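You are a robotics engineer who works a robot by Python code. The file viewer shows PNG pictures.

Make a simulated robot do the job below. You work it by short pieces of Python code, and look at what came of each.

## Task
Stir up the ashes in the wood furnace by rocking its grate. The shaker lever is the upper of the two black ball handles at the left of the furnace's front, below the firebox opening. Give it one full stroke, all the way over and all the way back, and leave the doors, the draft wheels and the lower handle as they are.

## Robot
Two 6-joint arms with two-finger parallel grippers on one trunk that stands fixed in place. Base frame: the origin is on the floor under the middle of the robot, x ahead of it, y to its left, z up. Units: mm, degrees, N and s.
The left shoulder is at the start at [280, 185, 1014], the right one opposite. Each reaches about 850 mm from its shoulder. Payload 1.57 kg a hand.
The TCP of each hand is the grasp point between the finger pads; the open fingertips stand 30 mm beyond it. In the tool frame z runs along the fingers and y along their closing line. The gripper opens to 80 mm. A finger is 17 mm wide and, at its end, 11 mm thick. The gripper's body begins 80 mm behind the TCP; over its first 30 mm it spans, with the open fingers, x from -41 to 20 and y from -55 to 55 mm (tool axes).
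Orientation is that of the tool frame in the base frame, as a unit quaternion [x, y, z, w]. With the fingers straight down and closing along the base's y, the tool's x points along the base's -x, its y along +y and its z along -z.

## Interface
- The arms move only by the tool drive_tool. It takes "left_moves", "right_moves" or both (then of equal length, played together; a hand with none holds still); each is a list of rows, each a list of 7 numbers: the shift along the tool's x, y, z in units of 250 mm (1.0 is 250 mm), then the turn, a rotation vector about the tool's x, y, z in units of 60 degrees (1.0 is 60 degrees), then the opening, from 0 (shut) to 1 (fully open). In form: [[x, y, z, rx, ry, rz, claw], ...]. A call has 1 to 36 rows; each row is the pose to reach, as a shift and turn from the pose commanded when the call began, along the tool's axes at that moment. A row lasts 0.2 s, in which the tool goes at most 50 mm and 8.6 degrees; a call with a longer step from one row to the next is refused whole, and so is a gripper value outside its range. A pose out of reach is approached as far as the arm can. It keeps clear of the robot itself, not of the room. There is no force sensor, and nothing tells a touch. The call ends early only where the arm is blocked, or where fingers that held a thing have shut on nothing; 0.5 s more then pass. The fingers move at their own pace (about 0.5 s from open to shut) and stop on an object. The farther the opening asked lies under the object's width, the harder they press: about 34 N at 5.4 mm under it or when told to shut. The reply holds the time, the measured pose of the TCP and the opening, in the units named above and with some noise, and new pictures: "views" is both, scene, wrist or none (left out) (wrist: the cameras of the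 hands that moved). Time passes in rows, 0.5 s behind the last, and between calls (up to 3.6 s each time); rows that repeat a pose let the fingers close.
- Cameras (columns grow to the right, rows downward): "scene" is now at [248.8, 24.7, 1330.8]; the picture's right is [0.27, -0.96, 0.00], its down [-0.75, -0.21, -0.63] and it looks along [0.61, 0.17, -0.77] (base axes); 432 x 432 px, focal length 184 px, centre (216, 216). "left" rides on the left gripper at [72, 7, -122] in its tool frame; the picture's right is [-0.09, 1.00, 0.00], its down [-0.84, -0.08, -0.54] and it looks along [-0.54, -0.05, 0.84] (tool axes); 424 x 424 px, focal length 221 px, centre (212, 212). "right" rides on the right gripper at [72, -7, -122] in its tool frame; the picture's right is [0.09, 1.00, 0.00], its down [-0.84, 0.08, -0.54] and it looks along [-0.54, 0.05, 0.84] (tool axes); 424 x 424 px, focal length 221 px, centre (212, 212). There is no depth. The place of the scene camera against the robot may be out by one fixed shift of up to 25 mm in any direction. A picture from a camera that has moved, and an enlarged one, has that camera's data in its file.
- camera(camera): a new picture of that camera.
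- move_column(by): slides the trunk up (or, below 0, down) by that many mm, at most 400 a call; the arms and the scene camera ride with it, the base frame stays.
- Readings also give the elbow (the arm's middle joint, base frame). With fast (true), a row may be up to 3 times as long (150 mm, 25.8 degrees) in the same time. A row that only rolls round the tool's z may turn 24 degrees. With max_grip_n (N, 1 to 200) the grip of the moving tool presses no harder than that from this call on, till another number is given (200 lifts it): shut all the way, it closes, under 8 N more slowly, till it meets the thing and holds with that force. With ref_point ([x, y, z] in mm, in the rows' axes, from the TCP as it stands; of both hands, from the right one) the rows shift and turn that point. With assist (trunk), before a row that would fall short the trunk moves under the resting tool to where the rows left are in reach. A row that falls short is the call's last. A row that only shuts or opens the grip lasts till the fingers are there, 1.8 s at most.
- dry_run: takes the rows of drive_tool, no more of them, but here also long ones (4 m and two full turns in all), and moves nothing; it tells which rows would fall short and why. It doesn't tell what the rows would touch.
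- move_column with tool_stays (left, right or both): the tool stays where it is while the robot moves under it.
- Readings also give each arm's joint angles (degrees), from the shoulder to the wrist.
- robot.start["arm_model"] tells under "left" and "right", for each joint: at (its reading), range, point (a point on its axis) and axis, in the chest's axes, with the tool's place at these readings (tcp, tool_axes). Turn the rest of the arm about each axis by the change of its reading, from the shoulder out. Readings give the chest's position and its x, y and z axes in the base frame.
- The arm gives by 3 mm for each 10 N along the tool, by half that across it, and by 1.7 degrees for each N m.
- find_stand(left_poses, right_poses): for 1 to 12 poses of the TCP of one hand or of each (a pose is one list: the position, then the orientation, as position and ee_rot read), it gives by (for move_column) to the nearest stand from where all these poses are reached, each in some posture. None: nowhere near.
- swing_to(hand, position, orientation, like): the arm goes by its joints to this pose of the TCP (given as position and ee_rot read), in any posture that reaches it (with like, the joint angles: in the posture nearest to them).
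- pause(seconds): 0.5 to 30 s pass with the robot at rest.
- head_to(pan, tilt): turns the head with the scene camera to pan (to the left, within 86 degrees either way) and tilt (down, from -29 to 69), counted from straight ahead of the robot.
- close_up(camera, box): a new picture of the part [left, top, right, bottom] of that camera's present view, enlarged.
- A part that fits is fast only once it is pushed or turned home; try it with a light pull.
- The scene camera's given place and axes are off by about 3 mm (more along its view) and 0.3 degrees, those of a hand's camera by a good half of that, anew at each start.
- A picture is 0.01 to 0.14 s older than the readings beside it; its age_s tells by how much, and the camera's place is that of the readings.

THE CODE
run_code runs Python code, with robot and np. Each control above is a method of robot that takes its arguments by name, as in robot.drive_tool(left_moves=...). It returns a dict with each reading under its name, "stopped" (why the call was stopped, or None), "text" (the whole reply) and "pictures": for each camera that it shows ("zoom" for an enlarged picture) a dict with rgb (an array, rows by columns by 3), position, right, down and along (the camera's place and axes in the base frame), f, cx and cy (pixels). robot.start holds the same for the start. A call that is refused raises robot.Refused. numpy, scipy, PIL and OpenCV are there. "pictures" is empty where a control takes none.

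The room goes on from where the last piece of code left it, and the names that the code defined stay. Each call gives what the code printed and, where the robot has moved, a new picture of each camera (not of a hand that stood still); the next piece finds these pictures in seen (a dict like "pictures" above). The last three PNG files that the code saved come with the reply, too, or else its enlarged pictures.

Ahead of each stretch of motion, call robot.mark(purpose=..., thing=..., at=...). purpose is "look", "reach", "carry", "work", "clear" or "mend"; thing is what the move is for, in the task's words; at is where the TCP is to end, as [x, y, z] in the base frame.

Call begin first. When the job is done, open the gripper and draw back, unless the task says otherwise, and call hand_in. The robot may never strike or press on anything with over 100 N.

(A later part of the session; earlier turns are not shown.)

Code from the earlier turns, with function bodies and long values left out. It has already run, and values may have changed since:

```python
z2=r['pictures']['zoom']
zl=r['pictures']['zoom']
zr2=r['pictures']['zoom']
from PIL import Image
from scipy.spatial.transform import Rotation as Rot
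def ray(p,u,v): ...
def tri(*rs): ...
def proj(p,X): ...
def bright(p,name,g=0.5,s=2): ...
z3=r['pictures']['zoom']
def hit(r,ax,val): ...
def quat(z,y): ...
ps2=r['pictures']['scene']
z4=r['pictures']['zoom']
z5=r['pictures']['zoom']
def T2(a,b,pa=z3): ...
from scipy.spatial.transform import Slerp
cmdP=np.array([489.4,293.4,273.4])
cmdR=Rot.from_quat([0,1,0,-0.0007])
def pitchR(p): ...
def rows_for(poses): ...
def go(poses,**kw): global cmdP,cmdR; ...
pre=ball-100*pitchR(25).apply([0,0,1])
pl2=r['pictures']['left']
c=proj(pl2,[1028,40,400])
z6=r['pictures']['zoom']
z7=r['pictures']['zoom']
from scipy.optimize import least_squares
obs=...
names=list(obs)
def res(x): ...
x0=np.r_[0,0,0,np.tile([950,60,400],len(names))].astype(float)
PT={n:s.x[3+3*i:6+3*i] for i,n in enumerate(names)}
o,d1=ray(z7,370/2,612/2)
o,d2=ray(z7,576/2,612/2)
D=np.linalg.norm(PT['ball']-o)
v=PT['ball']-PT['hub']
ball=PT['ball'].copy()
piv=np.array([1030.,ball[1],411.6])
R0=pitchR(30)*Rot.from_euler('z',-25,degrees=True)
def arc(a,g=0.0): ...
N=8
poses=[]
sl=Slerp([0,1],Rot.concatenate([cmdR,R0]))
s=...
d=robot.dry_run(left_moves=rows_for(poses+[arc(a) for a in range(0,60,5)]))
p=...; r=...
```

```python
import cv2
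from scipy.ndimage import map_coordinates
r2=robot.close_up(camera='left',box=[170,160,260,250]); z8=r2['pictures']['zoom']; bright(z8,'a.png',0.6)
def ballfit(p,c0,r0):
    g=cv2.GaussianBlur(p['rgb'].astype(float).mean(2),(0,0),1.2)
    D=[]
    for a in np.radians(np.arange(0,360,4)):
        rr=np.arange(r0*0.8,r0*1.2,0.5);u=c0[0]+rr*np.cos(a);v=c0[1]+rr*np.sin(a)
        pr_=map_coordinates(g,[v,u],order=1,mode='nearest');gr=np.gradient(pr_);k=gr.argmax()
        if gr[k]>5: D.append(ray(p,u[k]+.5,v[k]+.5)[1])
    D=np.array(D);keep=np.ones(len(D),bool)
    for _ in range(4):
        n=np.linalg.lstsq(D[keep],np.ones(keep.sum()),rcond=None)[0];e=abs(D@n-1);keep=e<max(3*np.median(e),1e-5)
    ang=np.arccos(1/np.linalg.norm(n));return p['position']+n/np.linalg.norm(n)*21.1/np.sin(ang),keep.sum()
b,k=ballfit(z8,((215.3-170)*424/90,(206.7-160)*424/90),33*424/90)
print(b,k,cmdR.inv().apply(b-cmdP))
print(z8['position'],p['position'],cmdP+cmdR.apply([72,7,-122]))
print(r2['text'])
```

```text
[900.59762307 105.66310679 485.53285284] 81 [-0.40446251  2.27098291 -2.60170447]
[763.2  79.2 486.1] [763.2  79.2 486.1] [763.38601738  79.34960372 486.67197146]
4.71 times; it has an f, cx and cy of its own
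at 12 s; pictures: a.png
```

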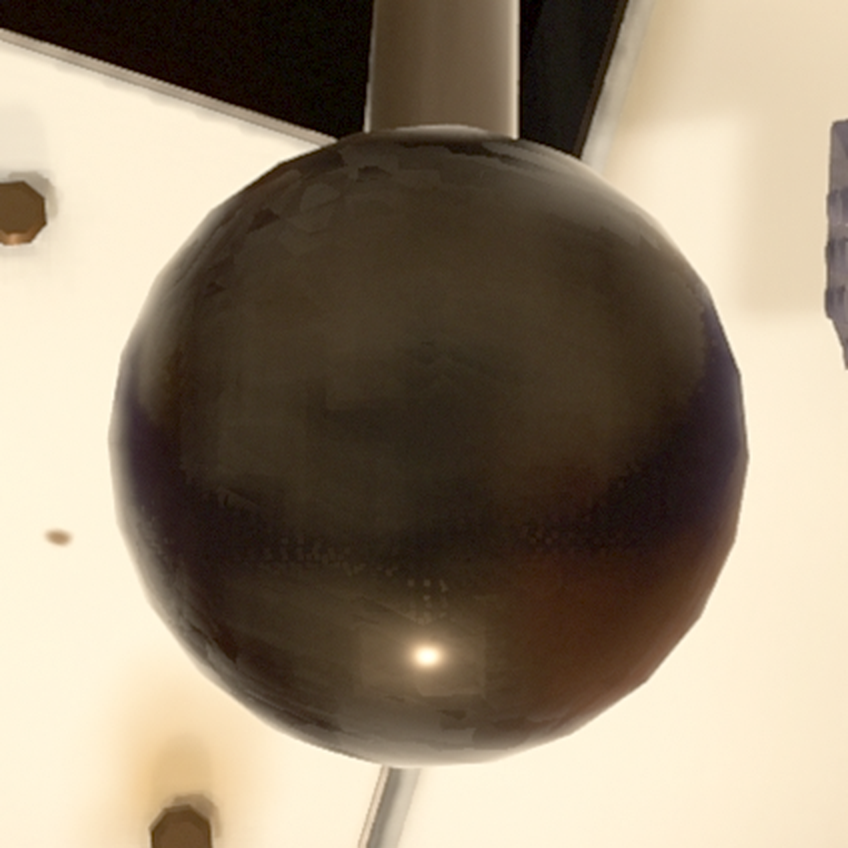

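```python
def meas(save=None):
    z=robot.close_up(camera='left',box=[170,160,260,250])['pictures']['zoom']
    b,k=ballfit(z,((215.3-170)*424/90,(206.7-160)*424/90),33*424/90)
    v=b-piv; a=30-np.degrees(np.arctan2(v[2],-v[0]))
    d=b-z['position']
    print('ball',b.round(1),k,'angle %.1f R %.1f'%(a,np.hypot(v[0],v[2])),'in cam',np.array([d@z['right'],d@z['down'],d@z['along']]).round(1))
    if save: bright(z,save,0.6,1)
    return a
def tcpang(r):
    v=np.array(r['left_position'])-piv; return 30-np.degrees(np.arctan2(v[2],-v[0]))
meas()
ball=ball+R0.apply([0,0.6,0]); piv[1]=ball[1]
r=go([arc(0,0.6),arc(0,0.0),arc(0,0.0)]); print(tcpang(r)); meas()
robot.mark(purpose='work',thing='shaker lever',at=arc(3)[0].round().tolist())
r=go([arc(1),arc(2),arc(3)]); print(tcpang(r)); meas('a.png')
```

```text
ball [900.7 105.7 485.5] 81 angle 0.2 R 149.0 in cam [  2.2  -2.8 140. ]
stopped None pos [904.0, 106.3, 483.5] err [ 1.   2.3 -1. ] tool [-0.6  2.3  1.4] rot err [0.18 0.25 0.13] w 42.5 chest [280.2, -0.2, 615.4]
0.28940994867203074
ball [900.9 103.9 486.1] 54 angle 0.0 R 149.1 in cam [  0.   -2.6 139.5]
stopped None pos [901.8, 106.2, 478.8] err [2.4 2.2 1. ] tool [-2.8  1.2  1.7] rot err [0.22 0.41 0.41] w 42.5 chest [280.1, -0.3, 615.5]
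2.3373271431416
ball [899.1 105.1 481.4] 57 angle 1.9 R 148.4 in cam [  0.   -2.6 139.6]
at 14 s; pictures: scene, left, a.png
```

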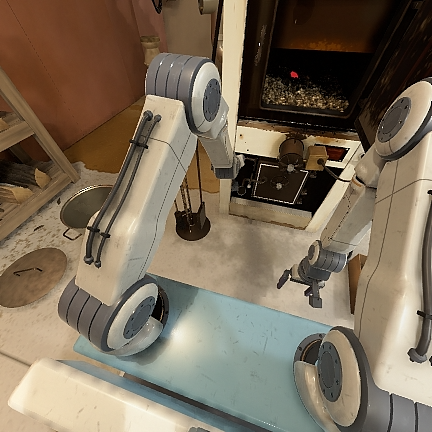

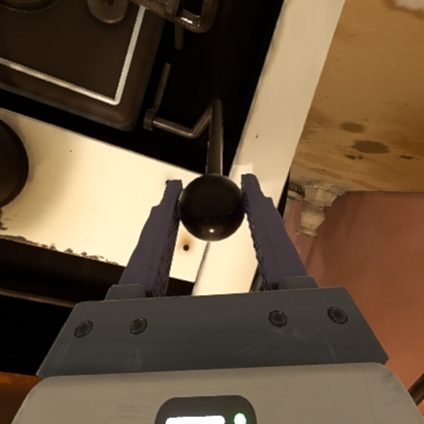

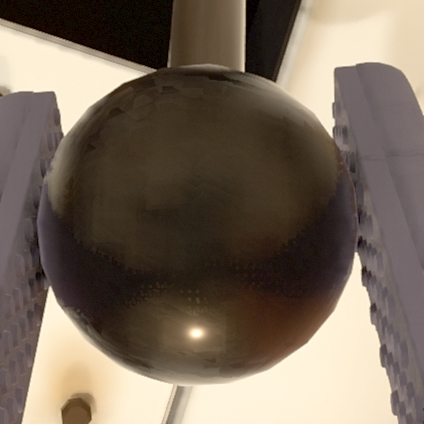

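```python
ball=ball+np.array([0.8,1.6,-0.5]); piv[1]=ball[1]
robot.mark(purpose='work',thing='shaker lever',at=arc(15)[0].round().tolist())
r=go([arc(a) for a in (5,7.5,10,12.5,15)]); print(tcpang(r)); meas('a.png')
A=15
```

```text
stopped None pos [888.5, 106.7, 451.6] err [-0.9  1.1  2.7] tool [-2.6  0.  -1.5] rot err [-0.12 -0.12 -0.04] w 42.5 chest [280.0, -0.2, 615.5]
14.215171019733688
ball [885.9 106.3 452.9] 54 angle 14.0 R 149.9 in cam [  0.   -2.5 139.4]
at 16 s; pictures: scene, left, a.png
```

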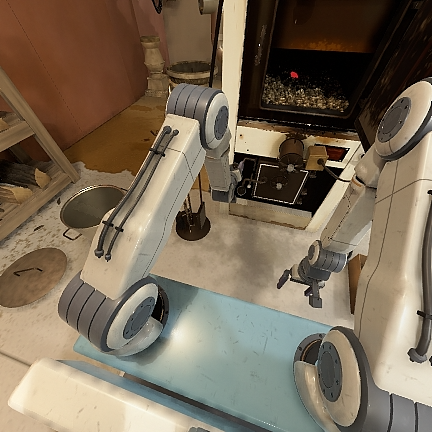

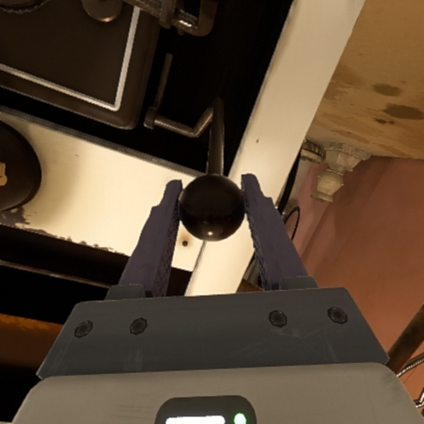

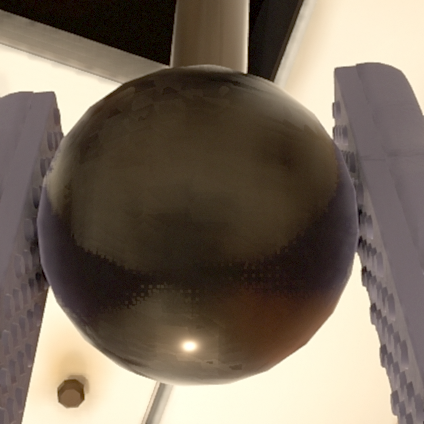

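```python
robot.mark(purpose='work',thing='shaker lever',at=arc(35)[0].round().tolist())
while A<42:
    r=go([arc(A+1.75),arc(A+3.5)]);A+=3.5
    ta=tcpang(r);ba=meas();print('cmd',A,'tcp %.1f'%ta)
    if r['stopped'] or A-ba>2.0: break
meas('a.png')
```

```text
stopped None pos [888.3, 105.5, 442.4] err [ 0.9 -0.1  2.2] tool [-2.  -1.   0.5] rot err [-0.08 -0.16 -0.26] w 42.5 chest [280.0, -0.3, 615.5]
ball [884.5 104.9 443.7] 54 angle 17.5 R 149.0 in cam [  0.   -2.5 139.4]
cmd 18.5 tcp 17.7
stopped None pos [885.1, 106.7, 433.7] err [-0.8  1.1  2.2] tool [-2.4  0.1 -1.1] rot err [-0.07 -0.16 -0.24] w 42.5 chest [280.0, -0.3, 615.5]
ball [882.1 104.7 434.7] 54 angle 21.1 R 149.7 in cam [  0.   -2.5 139.4]
cmd 22.0 tcp 21.3
stopped None pos [884.1, 107.1, 425.0] err [-0.8  1.5  2.4] tool [-2.7  0.4 -1. ] rot err [-0.11  0.01 -0.25] w 42.5 chest [280.1, -0.3, 615.5]
ball [880.7 103.5 426.1] 56 angle 24.5 R 150.0 in cam [  0.   -2.5 139.4]
cmd 25.5 tcp 24.8
stopped None pos [883.5, 107.3, 414.5] err [-1.   1.7  0.7] tool [-1.4  1.3 -1. ] rot err [-0.07 -0.11 -0.11] w 42.5 chest [280.0, -0.3, 615.5]
ball [879.8 105.6 416.4] 56 angle 28.2 R 150.3 in cam [  0.   -2.5 139.4]
cmd 29.0 tcp 28.9
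stopped None pos [884.1, 107.0, 405.8] err [-0.6  1.4  0.9] tool [-1.4  0.9 -0.5] rot err [-0.08 -0.07 -0.35] w 42.5 chest [280.1, -0.3, 615.5]
ball [879.5 105.1 407. ] 55 angle 31.7 R 150.6 in cam [  0.   -2.5 139.4]
cmd 32.5 tcp 32.3
stopped None pos [884.7, 106.4, 395.9] err [-0.6  0.8 -0.1] tool [-0.3  0.8 -0.7] rot err [ 0.   -0.16 -0.46] w 42.5 chest [280.0, -0.3, 615.5]
ball [881.3 104.2 396.2] 53 angle 35.9 R 149.5 in cam [  0.   -2.5 139.4]
cmd 36.0 tcp 36.2
stopped None pos [885.0, 105.2, 389.4] err [-1.6 -0.4  2.2] tool [-2.  -1.4 -1.2] rot err [ 0.03 -0.19 -0.26] w 42.5 chest [280.0, -0.3, 615.5]
ball [880.5 106.3 389.1] 55 angle 38.6 R 151.2 in cam [  0.   -2.5 139.4]
cmd 39.5 tcp 38.7
stopped None pos [886.1, 105.5, 379.8] err [-2.2 -0.1  1.3] tool [-1.6 -0.8 -1.9] rot err [ 0.07  0.09 -0.46] w 42.5 chest [280.1, -0.3, 615.5]
ball [882.3 104.6 380.6] 54 angle 41.9 R 150.9 in cam [  0.   -2.5 139.4]
cmd 43.0 tcp 42.5
ball [882.3 104.6 380.6] 54 angle 41.9 R 151.0 in cam [  0.   -2.5 139.4]
at 24 s; pictures: scene, left, a.png
```

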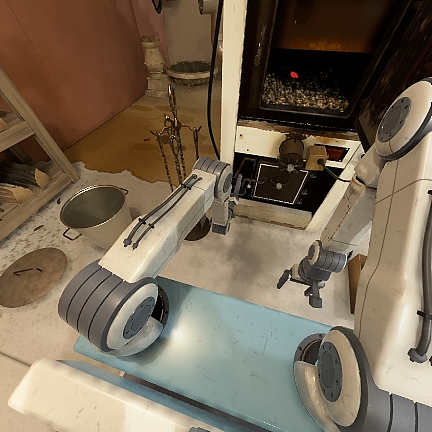

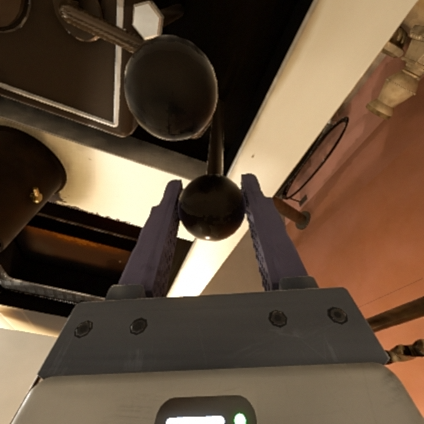

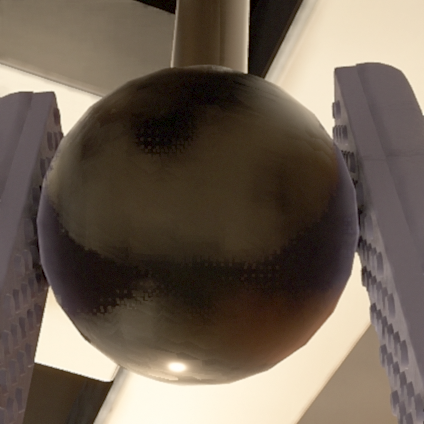

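```python
z=robot.close_up(camera='left',box=[105,20,240,155])['pictures']['zoom']
lb,k=ballfit(z,((171-105)*424/135,(88-20)*424/135),49*424/135);print(lb,k,PT['low'])
for a in (43,46,49,52,55,58,61):
    P,R,_=arc(a);q=R.inv().apply(PT['low']-P)
    lo=np.array([-11,-21-20,-60]);hi=np.array([11,-21,30])
    print(a,q.round(1),'finger gap',round(np.linalg.norm(q-np.clip(q,lo,hi))-21,1),'ball gap',round(np.linalg.norm(q)-42,1))
```

```text
[894.1312478   66.08497626 327.02069333] 57 [897.2724056   63.36762332 325.76780699]
43 [ 66.2 -15.7  -3.1] finger gap 34.5 ball gap 26.1
46 [ 59.1 -19.   -5.8] finger gap 27.2 ball gap 20.4
49 [ 51.9 -22.4  -8. ] finger gap 19.9 ball gap 15.1
52 [ 44.6 -25.8  -9.7] finger gap 12.6 ball gap 10.4
55 [ 37.2 -29.2 -11.1] finger gap 5.2 ball gap 6.6
58 [ 29.7 -32.7 -12. ] finger gap -2.3 ball gap 3.8
61 [ 22.2 -36.2 -12.5] finger gap -9.8 ball gap 2.3
at 28 s; pictures: 059_zoom.png
```

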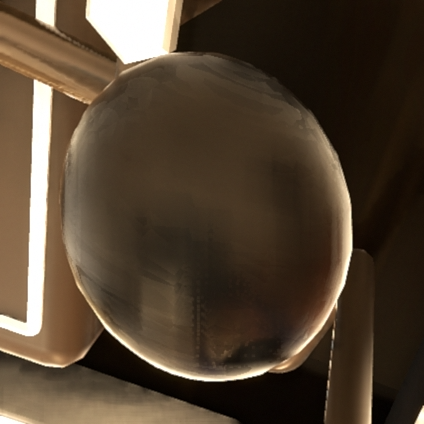

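```python
robot.mark(purpose='work',thing='shaker lever',at=arc(52)[0].round().tolist())
while A<51:
    r=go([arc(A+1.5),arc(A+3)]);A+=3
    ta=tcpang(r);ba=meas();print('cmd',A,'tcp %.1f'%ta)
    if r['stopped'] or A-ba>2.0: break
meas('a.png')
```

```text
stopped None pos [887.5, 105.8, 371.9] err [-2.7  0.2  0.8] tool [-1.4 -0.4 -2.4] rot err [ 0.08 -0.02 -0.52] w 42.5 chest [280.0, -0.2, 615.5]
ball [885.4 106.7 372.1] 54 angle 45.3 R 149.9 in cam [  0.   -2.5 139.5]
cmd 46.0 tcp 45.6
stopped None pos [888.6, 106.6, 369.7] err [-4.   1.   5.8] tool [-6.6 -1.9 -1.8] rot err [-0.15 -0.19  0.31] w 42.5 chest [279.7, -0.3, 615.9]
ball [884.5 105.8 369.8] 51 angle 46.0 R 151.4 in cam [  0.   -2.5 139.6]
cmd 49.0 tcp 46.5
ball [884.5 105.8 369.7] 50 angle 46.0 R 151.4 in cam [  0.   -2.4 139.5]
at 30 s; pictures: scene, left, a.png
```

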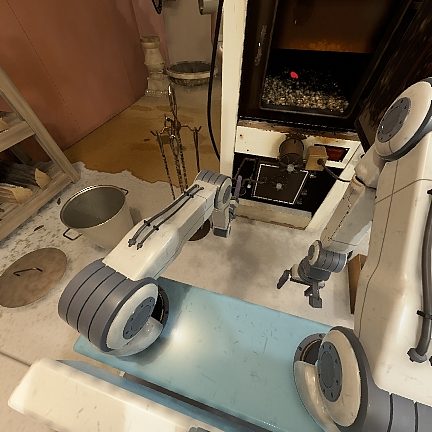

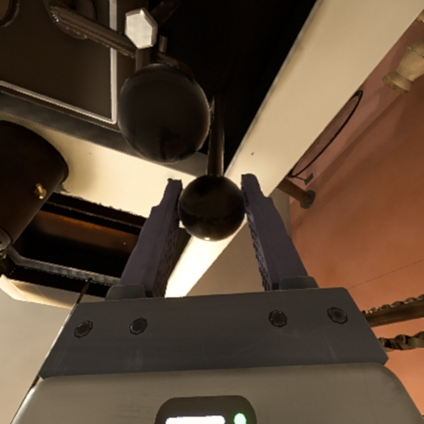

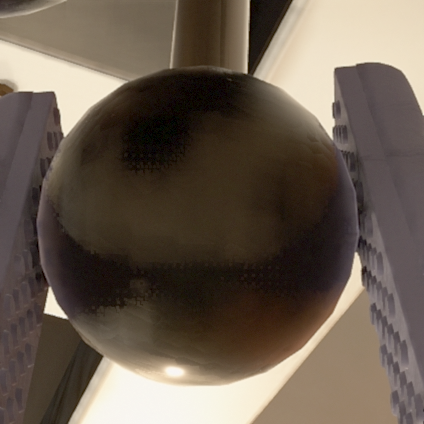

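```python
z=robot.close_up(camera='left',box=[100,48,230,178])['pictures']['zoom']
print('lower ball',ballfit(z,((164.5-100)*424/130,(113-48)*424/130),48*424/130))
robot.mark(purpose='work',thing='shaker lever',at=arc(0)[0].round().tolist())
N=14;angs=[49+(-1.6-49)*(lambda t:t*t*(3-2*t))(i/N) for i in range(1,N+1)]
r=go([arc(a) for a in angs]);A=-1.6;print(tcpang(r));meas('a.png')
```

```text
lower ball (array([892.56644215,  66.05128522, 327.12084606]), np.int64(46))
stopped None pos [902.8, 107.7, 482.7] err [-3.1  2.1 -4.8] tool [ 4.3  4.3 -0.1] rot err [0.48 1.02 0.56] w 42.5 chest [280.2, -0.3, 615.3]
0.7964569975108233
ball [900.2 106.2 485.2] 50 angle 0.4 R 149.2 in cam [ 1.000e-01 -2.300e+00  1.393e+02]
at 37 s; pictures: scene, left, a.png
```

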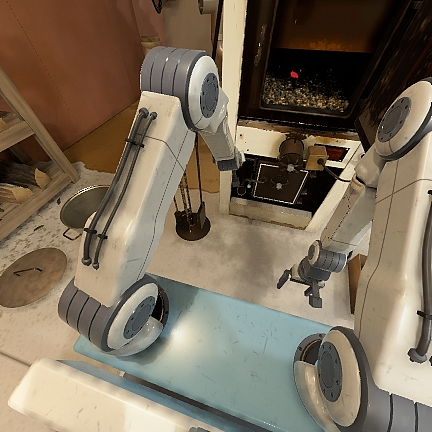

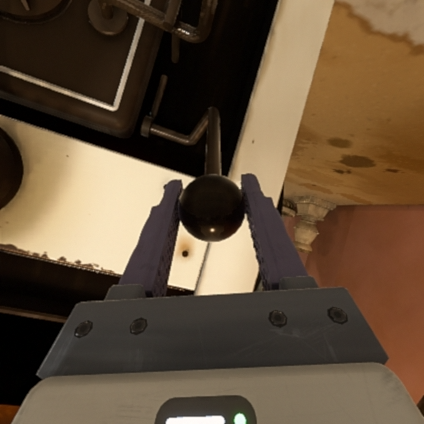

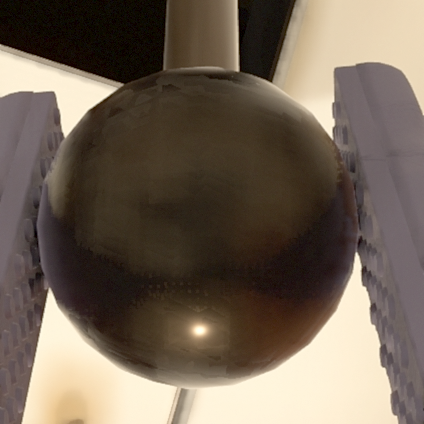

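```python
z9=robot.close_up(camera='scene',box=[229,144,265,180])['pictures']['zoom']
a=np.hstack([z5['rgb'],z9['rgb']]);Image.fromarray((255*(a/255.)**0.5).astype(np.uint8)).resize((1296,648)).save('a.png')
print(z5['position'],z9['position'])
```

```text
[248.8  24.7 931.4] [248.9  24.7 931.3]
at 38 s; pictures: a.png
```

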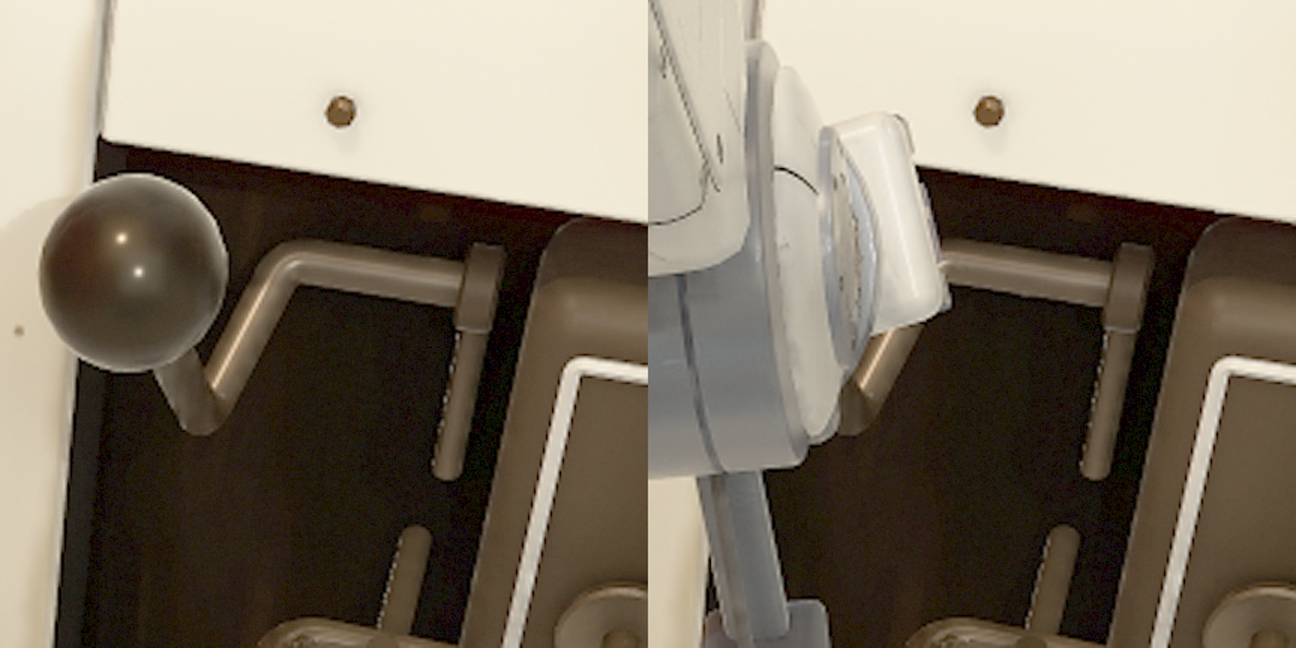

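```python
P0=arc(-0.3)[0]; end=P0-150*R0.apply([0,0,1])
poses=[(P0,R0,0.7),(P0,R0,1.0),(P0-3*R0.apply([0,0,1]),R0,1.0)]
N=7
for i in range(1,N+1):
    t=i/N;s=0.02+0.98*t*t*(3-2*t);poses.append((P0+(end-P0)*s,R0,1.0))
robot.mark(purpose='clear',thing='shaker lever',at=end.round().tolist())
r=go(poses,views='wrist');p=r['pictures']['left']
c=proj(p,PT['ball']);print(c)
box=[int(c[0]-36),int(c[1]-36),int(c[0]-36)+72,int(c[1]-36)+72]
z=robot.close_up(camera='left',box=box)['pictures']['zoom']
D=np.linalg.norm(PT['ball']-z['position'])
print(ballfit(z,proj(z,PT['ball']),z['f']*21.1/D*1.08))
z10=robot.close_up(camera='scene',box=[212,135,284,207])['pictures']['zoom']
a=np.hstack([z4['rgb'],z10['rgb']]);Image.fromarray((255*(a/255.)**0.5).astype(np.uint8)).resize((1296,648)).save('a.png')
ps3=robot.camera(camera='scene')['pictures']['scene']
a=np.hstack([ps2['rgb'][:260,140:],ps3['rgb'][:260,140:]]);Image.fromarray((255*(a/255.)**0.7).astype(np.uint8)).resize((1460,650),Image.LANCZOS).save('b.png')
```

```text
stopped None pos [774.3, 105.9, 559.5] err [ 0.   0.3 -0.2] tool [0.  0.4 0.1] rot err [-0.07  0.12 -0.11] w 79.7 chest [280.2, -0.3, 615.4]
[212.47795881 139.63062373]
(array([901.27682127, 103.99141752, 487.62833078]), np.int64(60))
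at 40 s; pictures: scene, left, a.png, b.png
```

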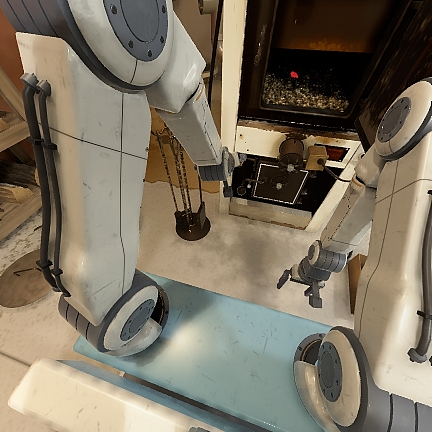

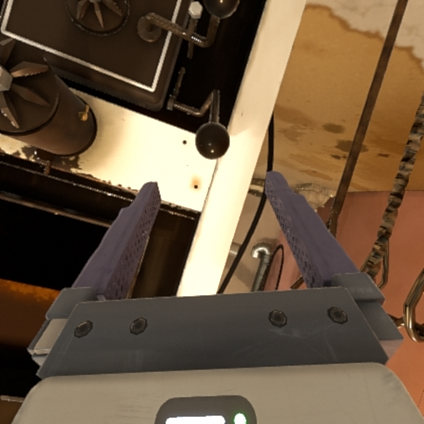

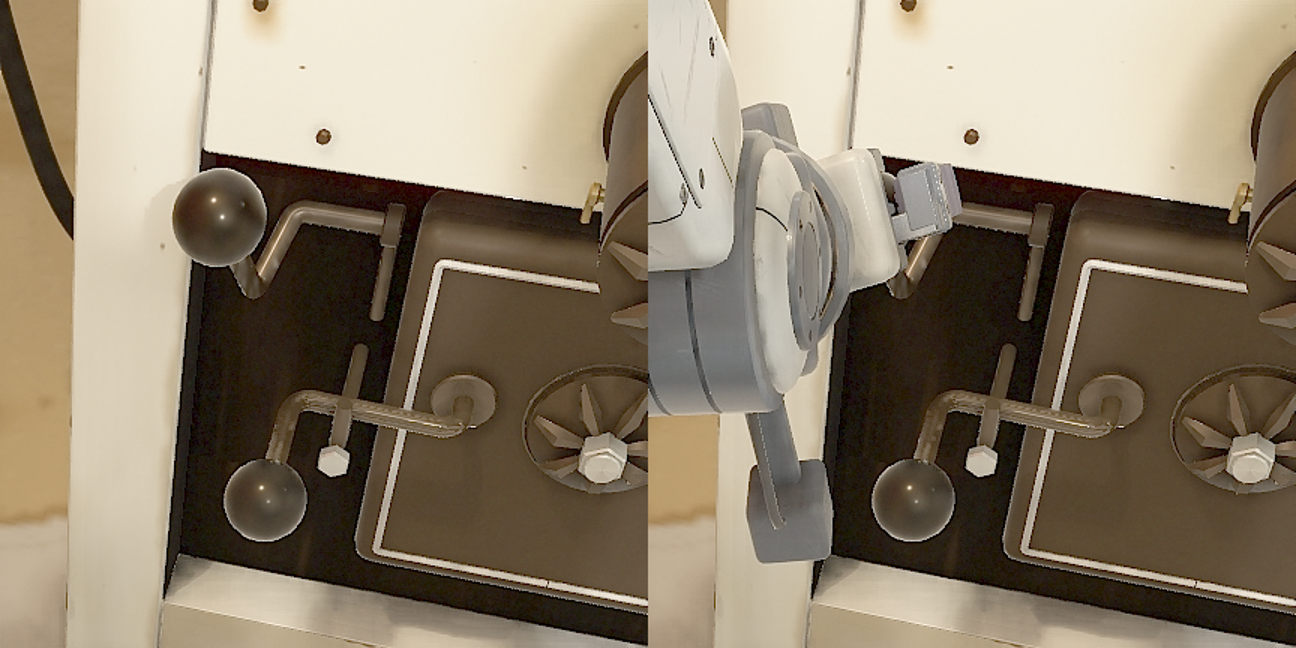

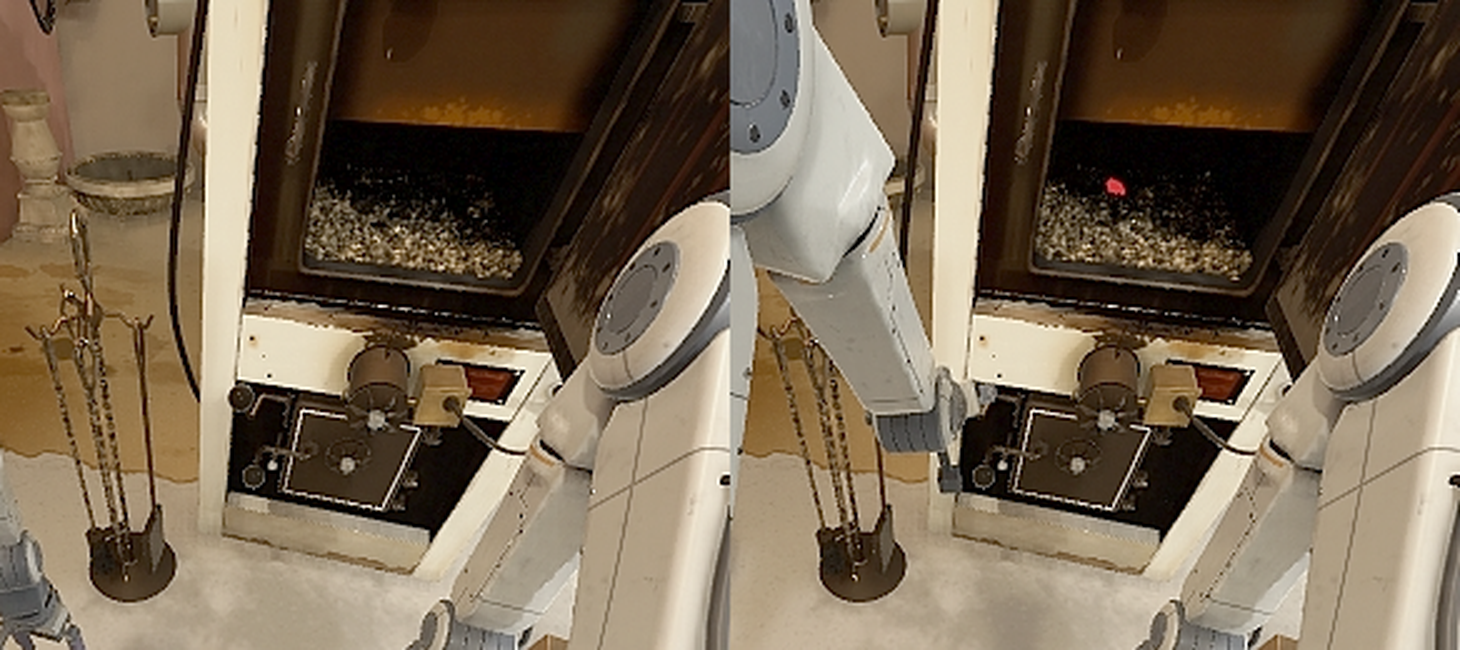

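Request:
hand_in()

```text
Handed in.
```

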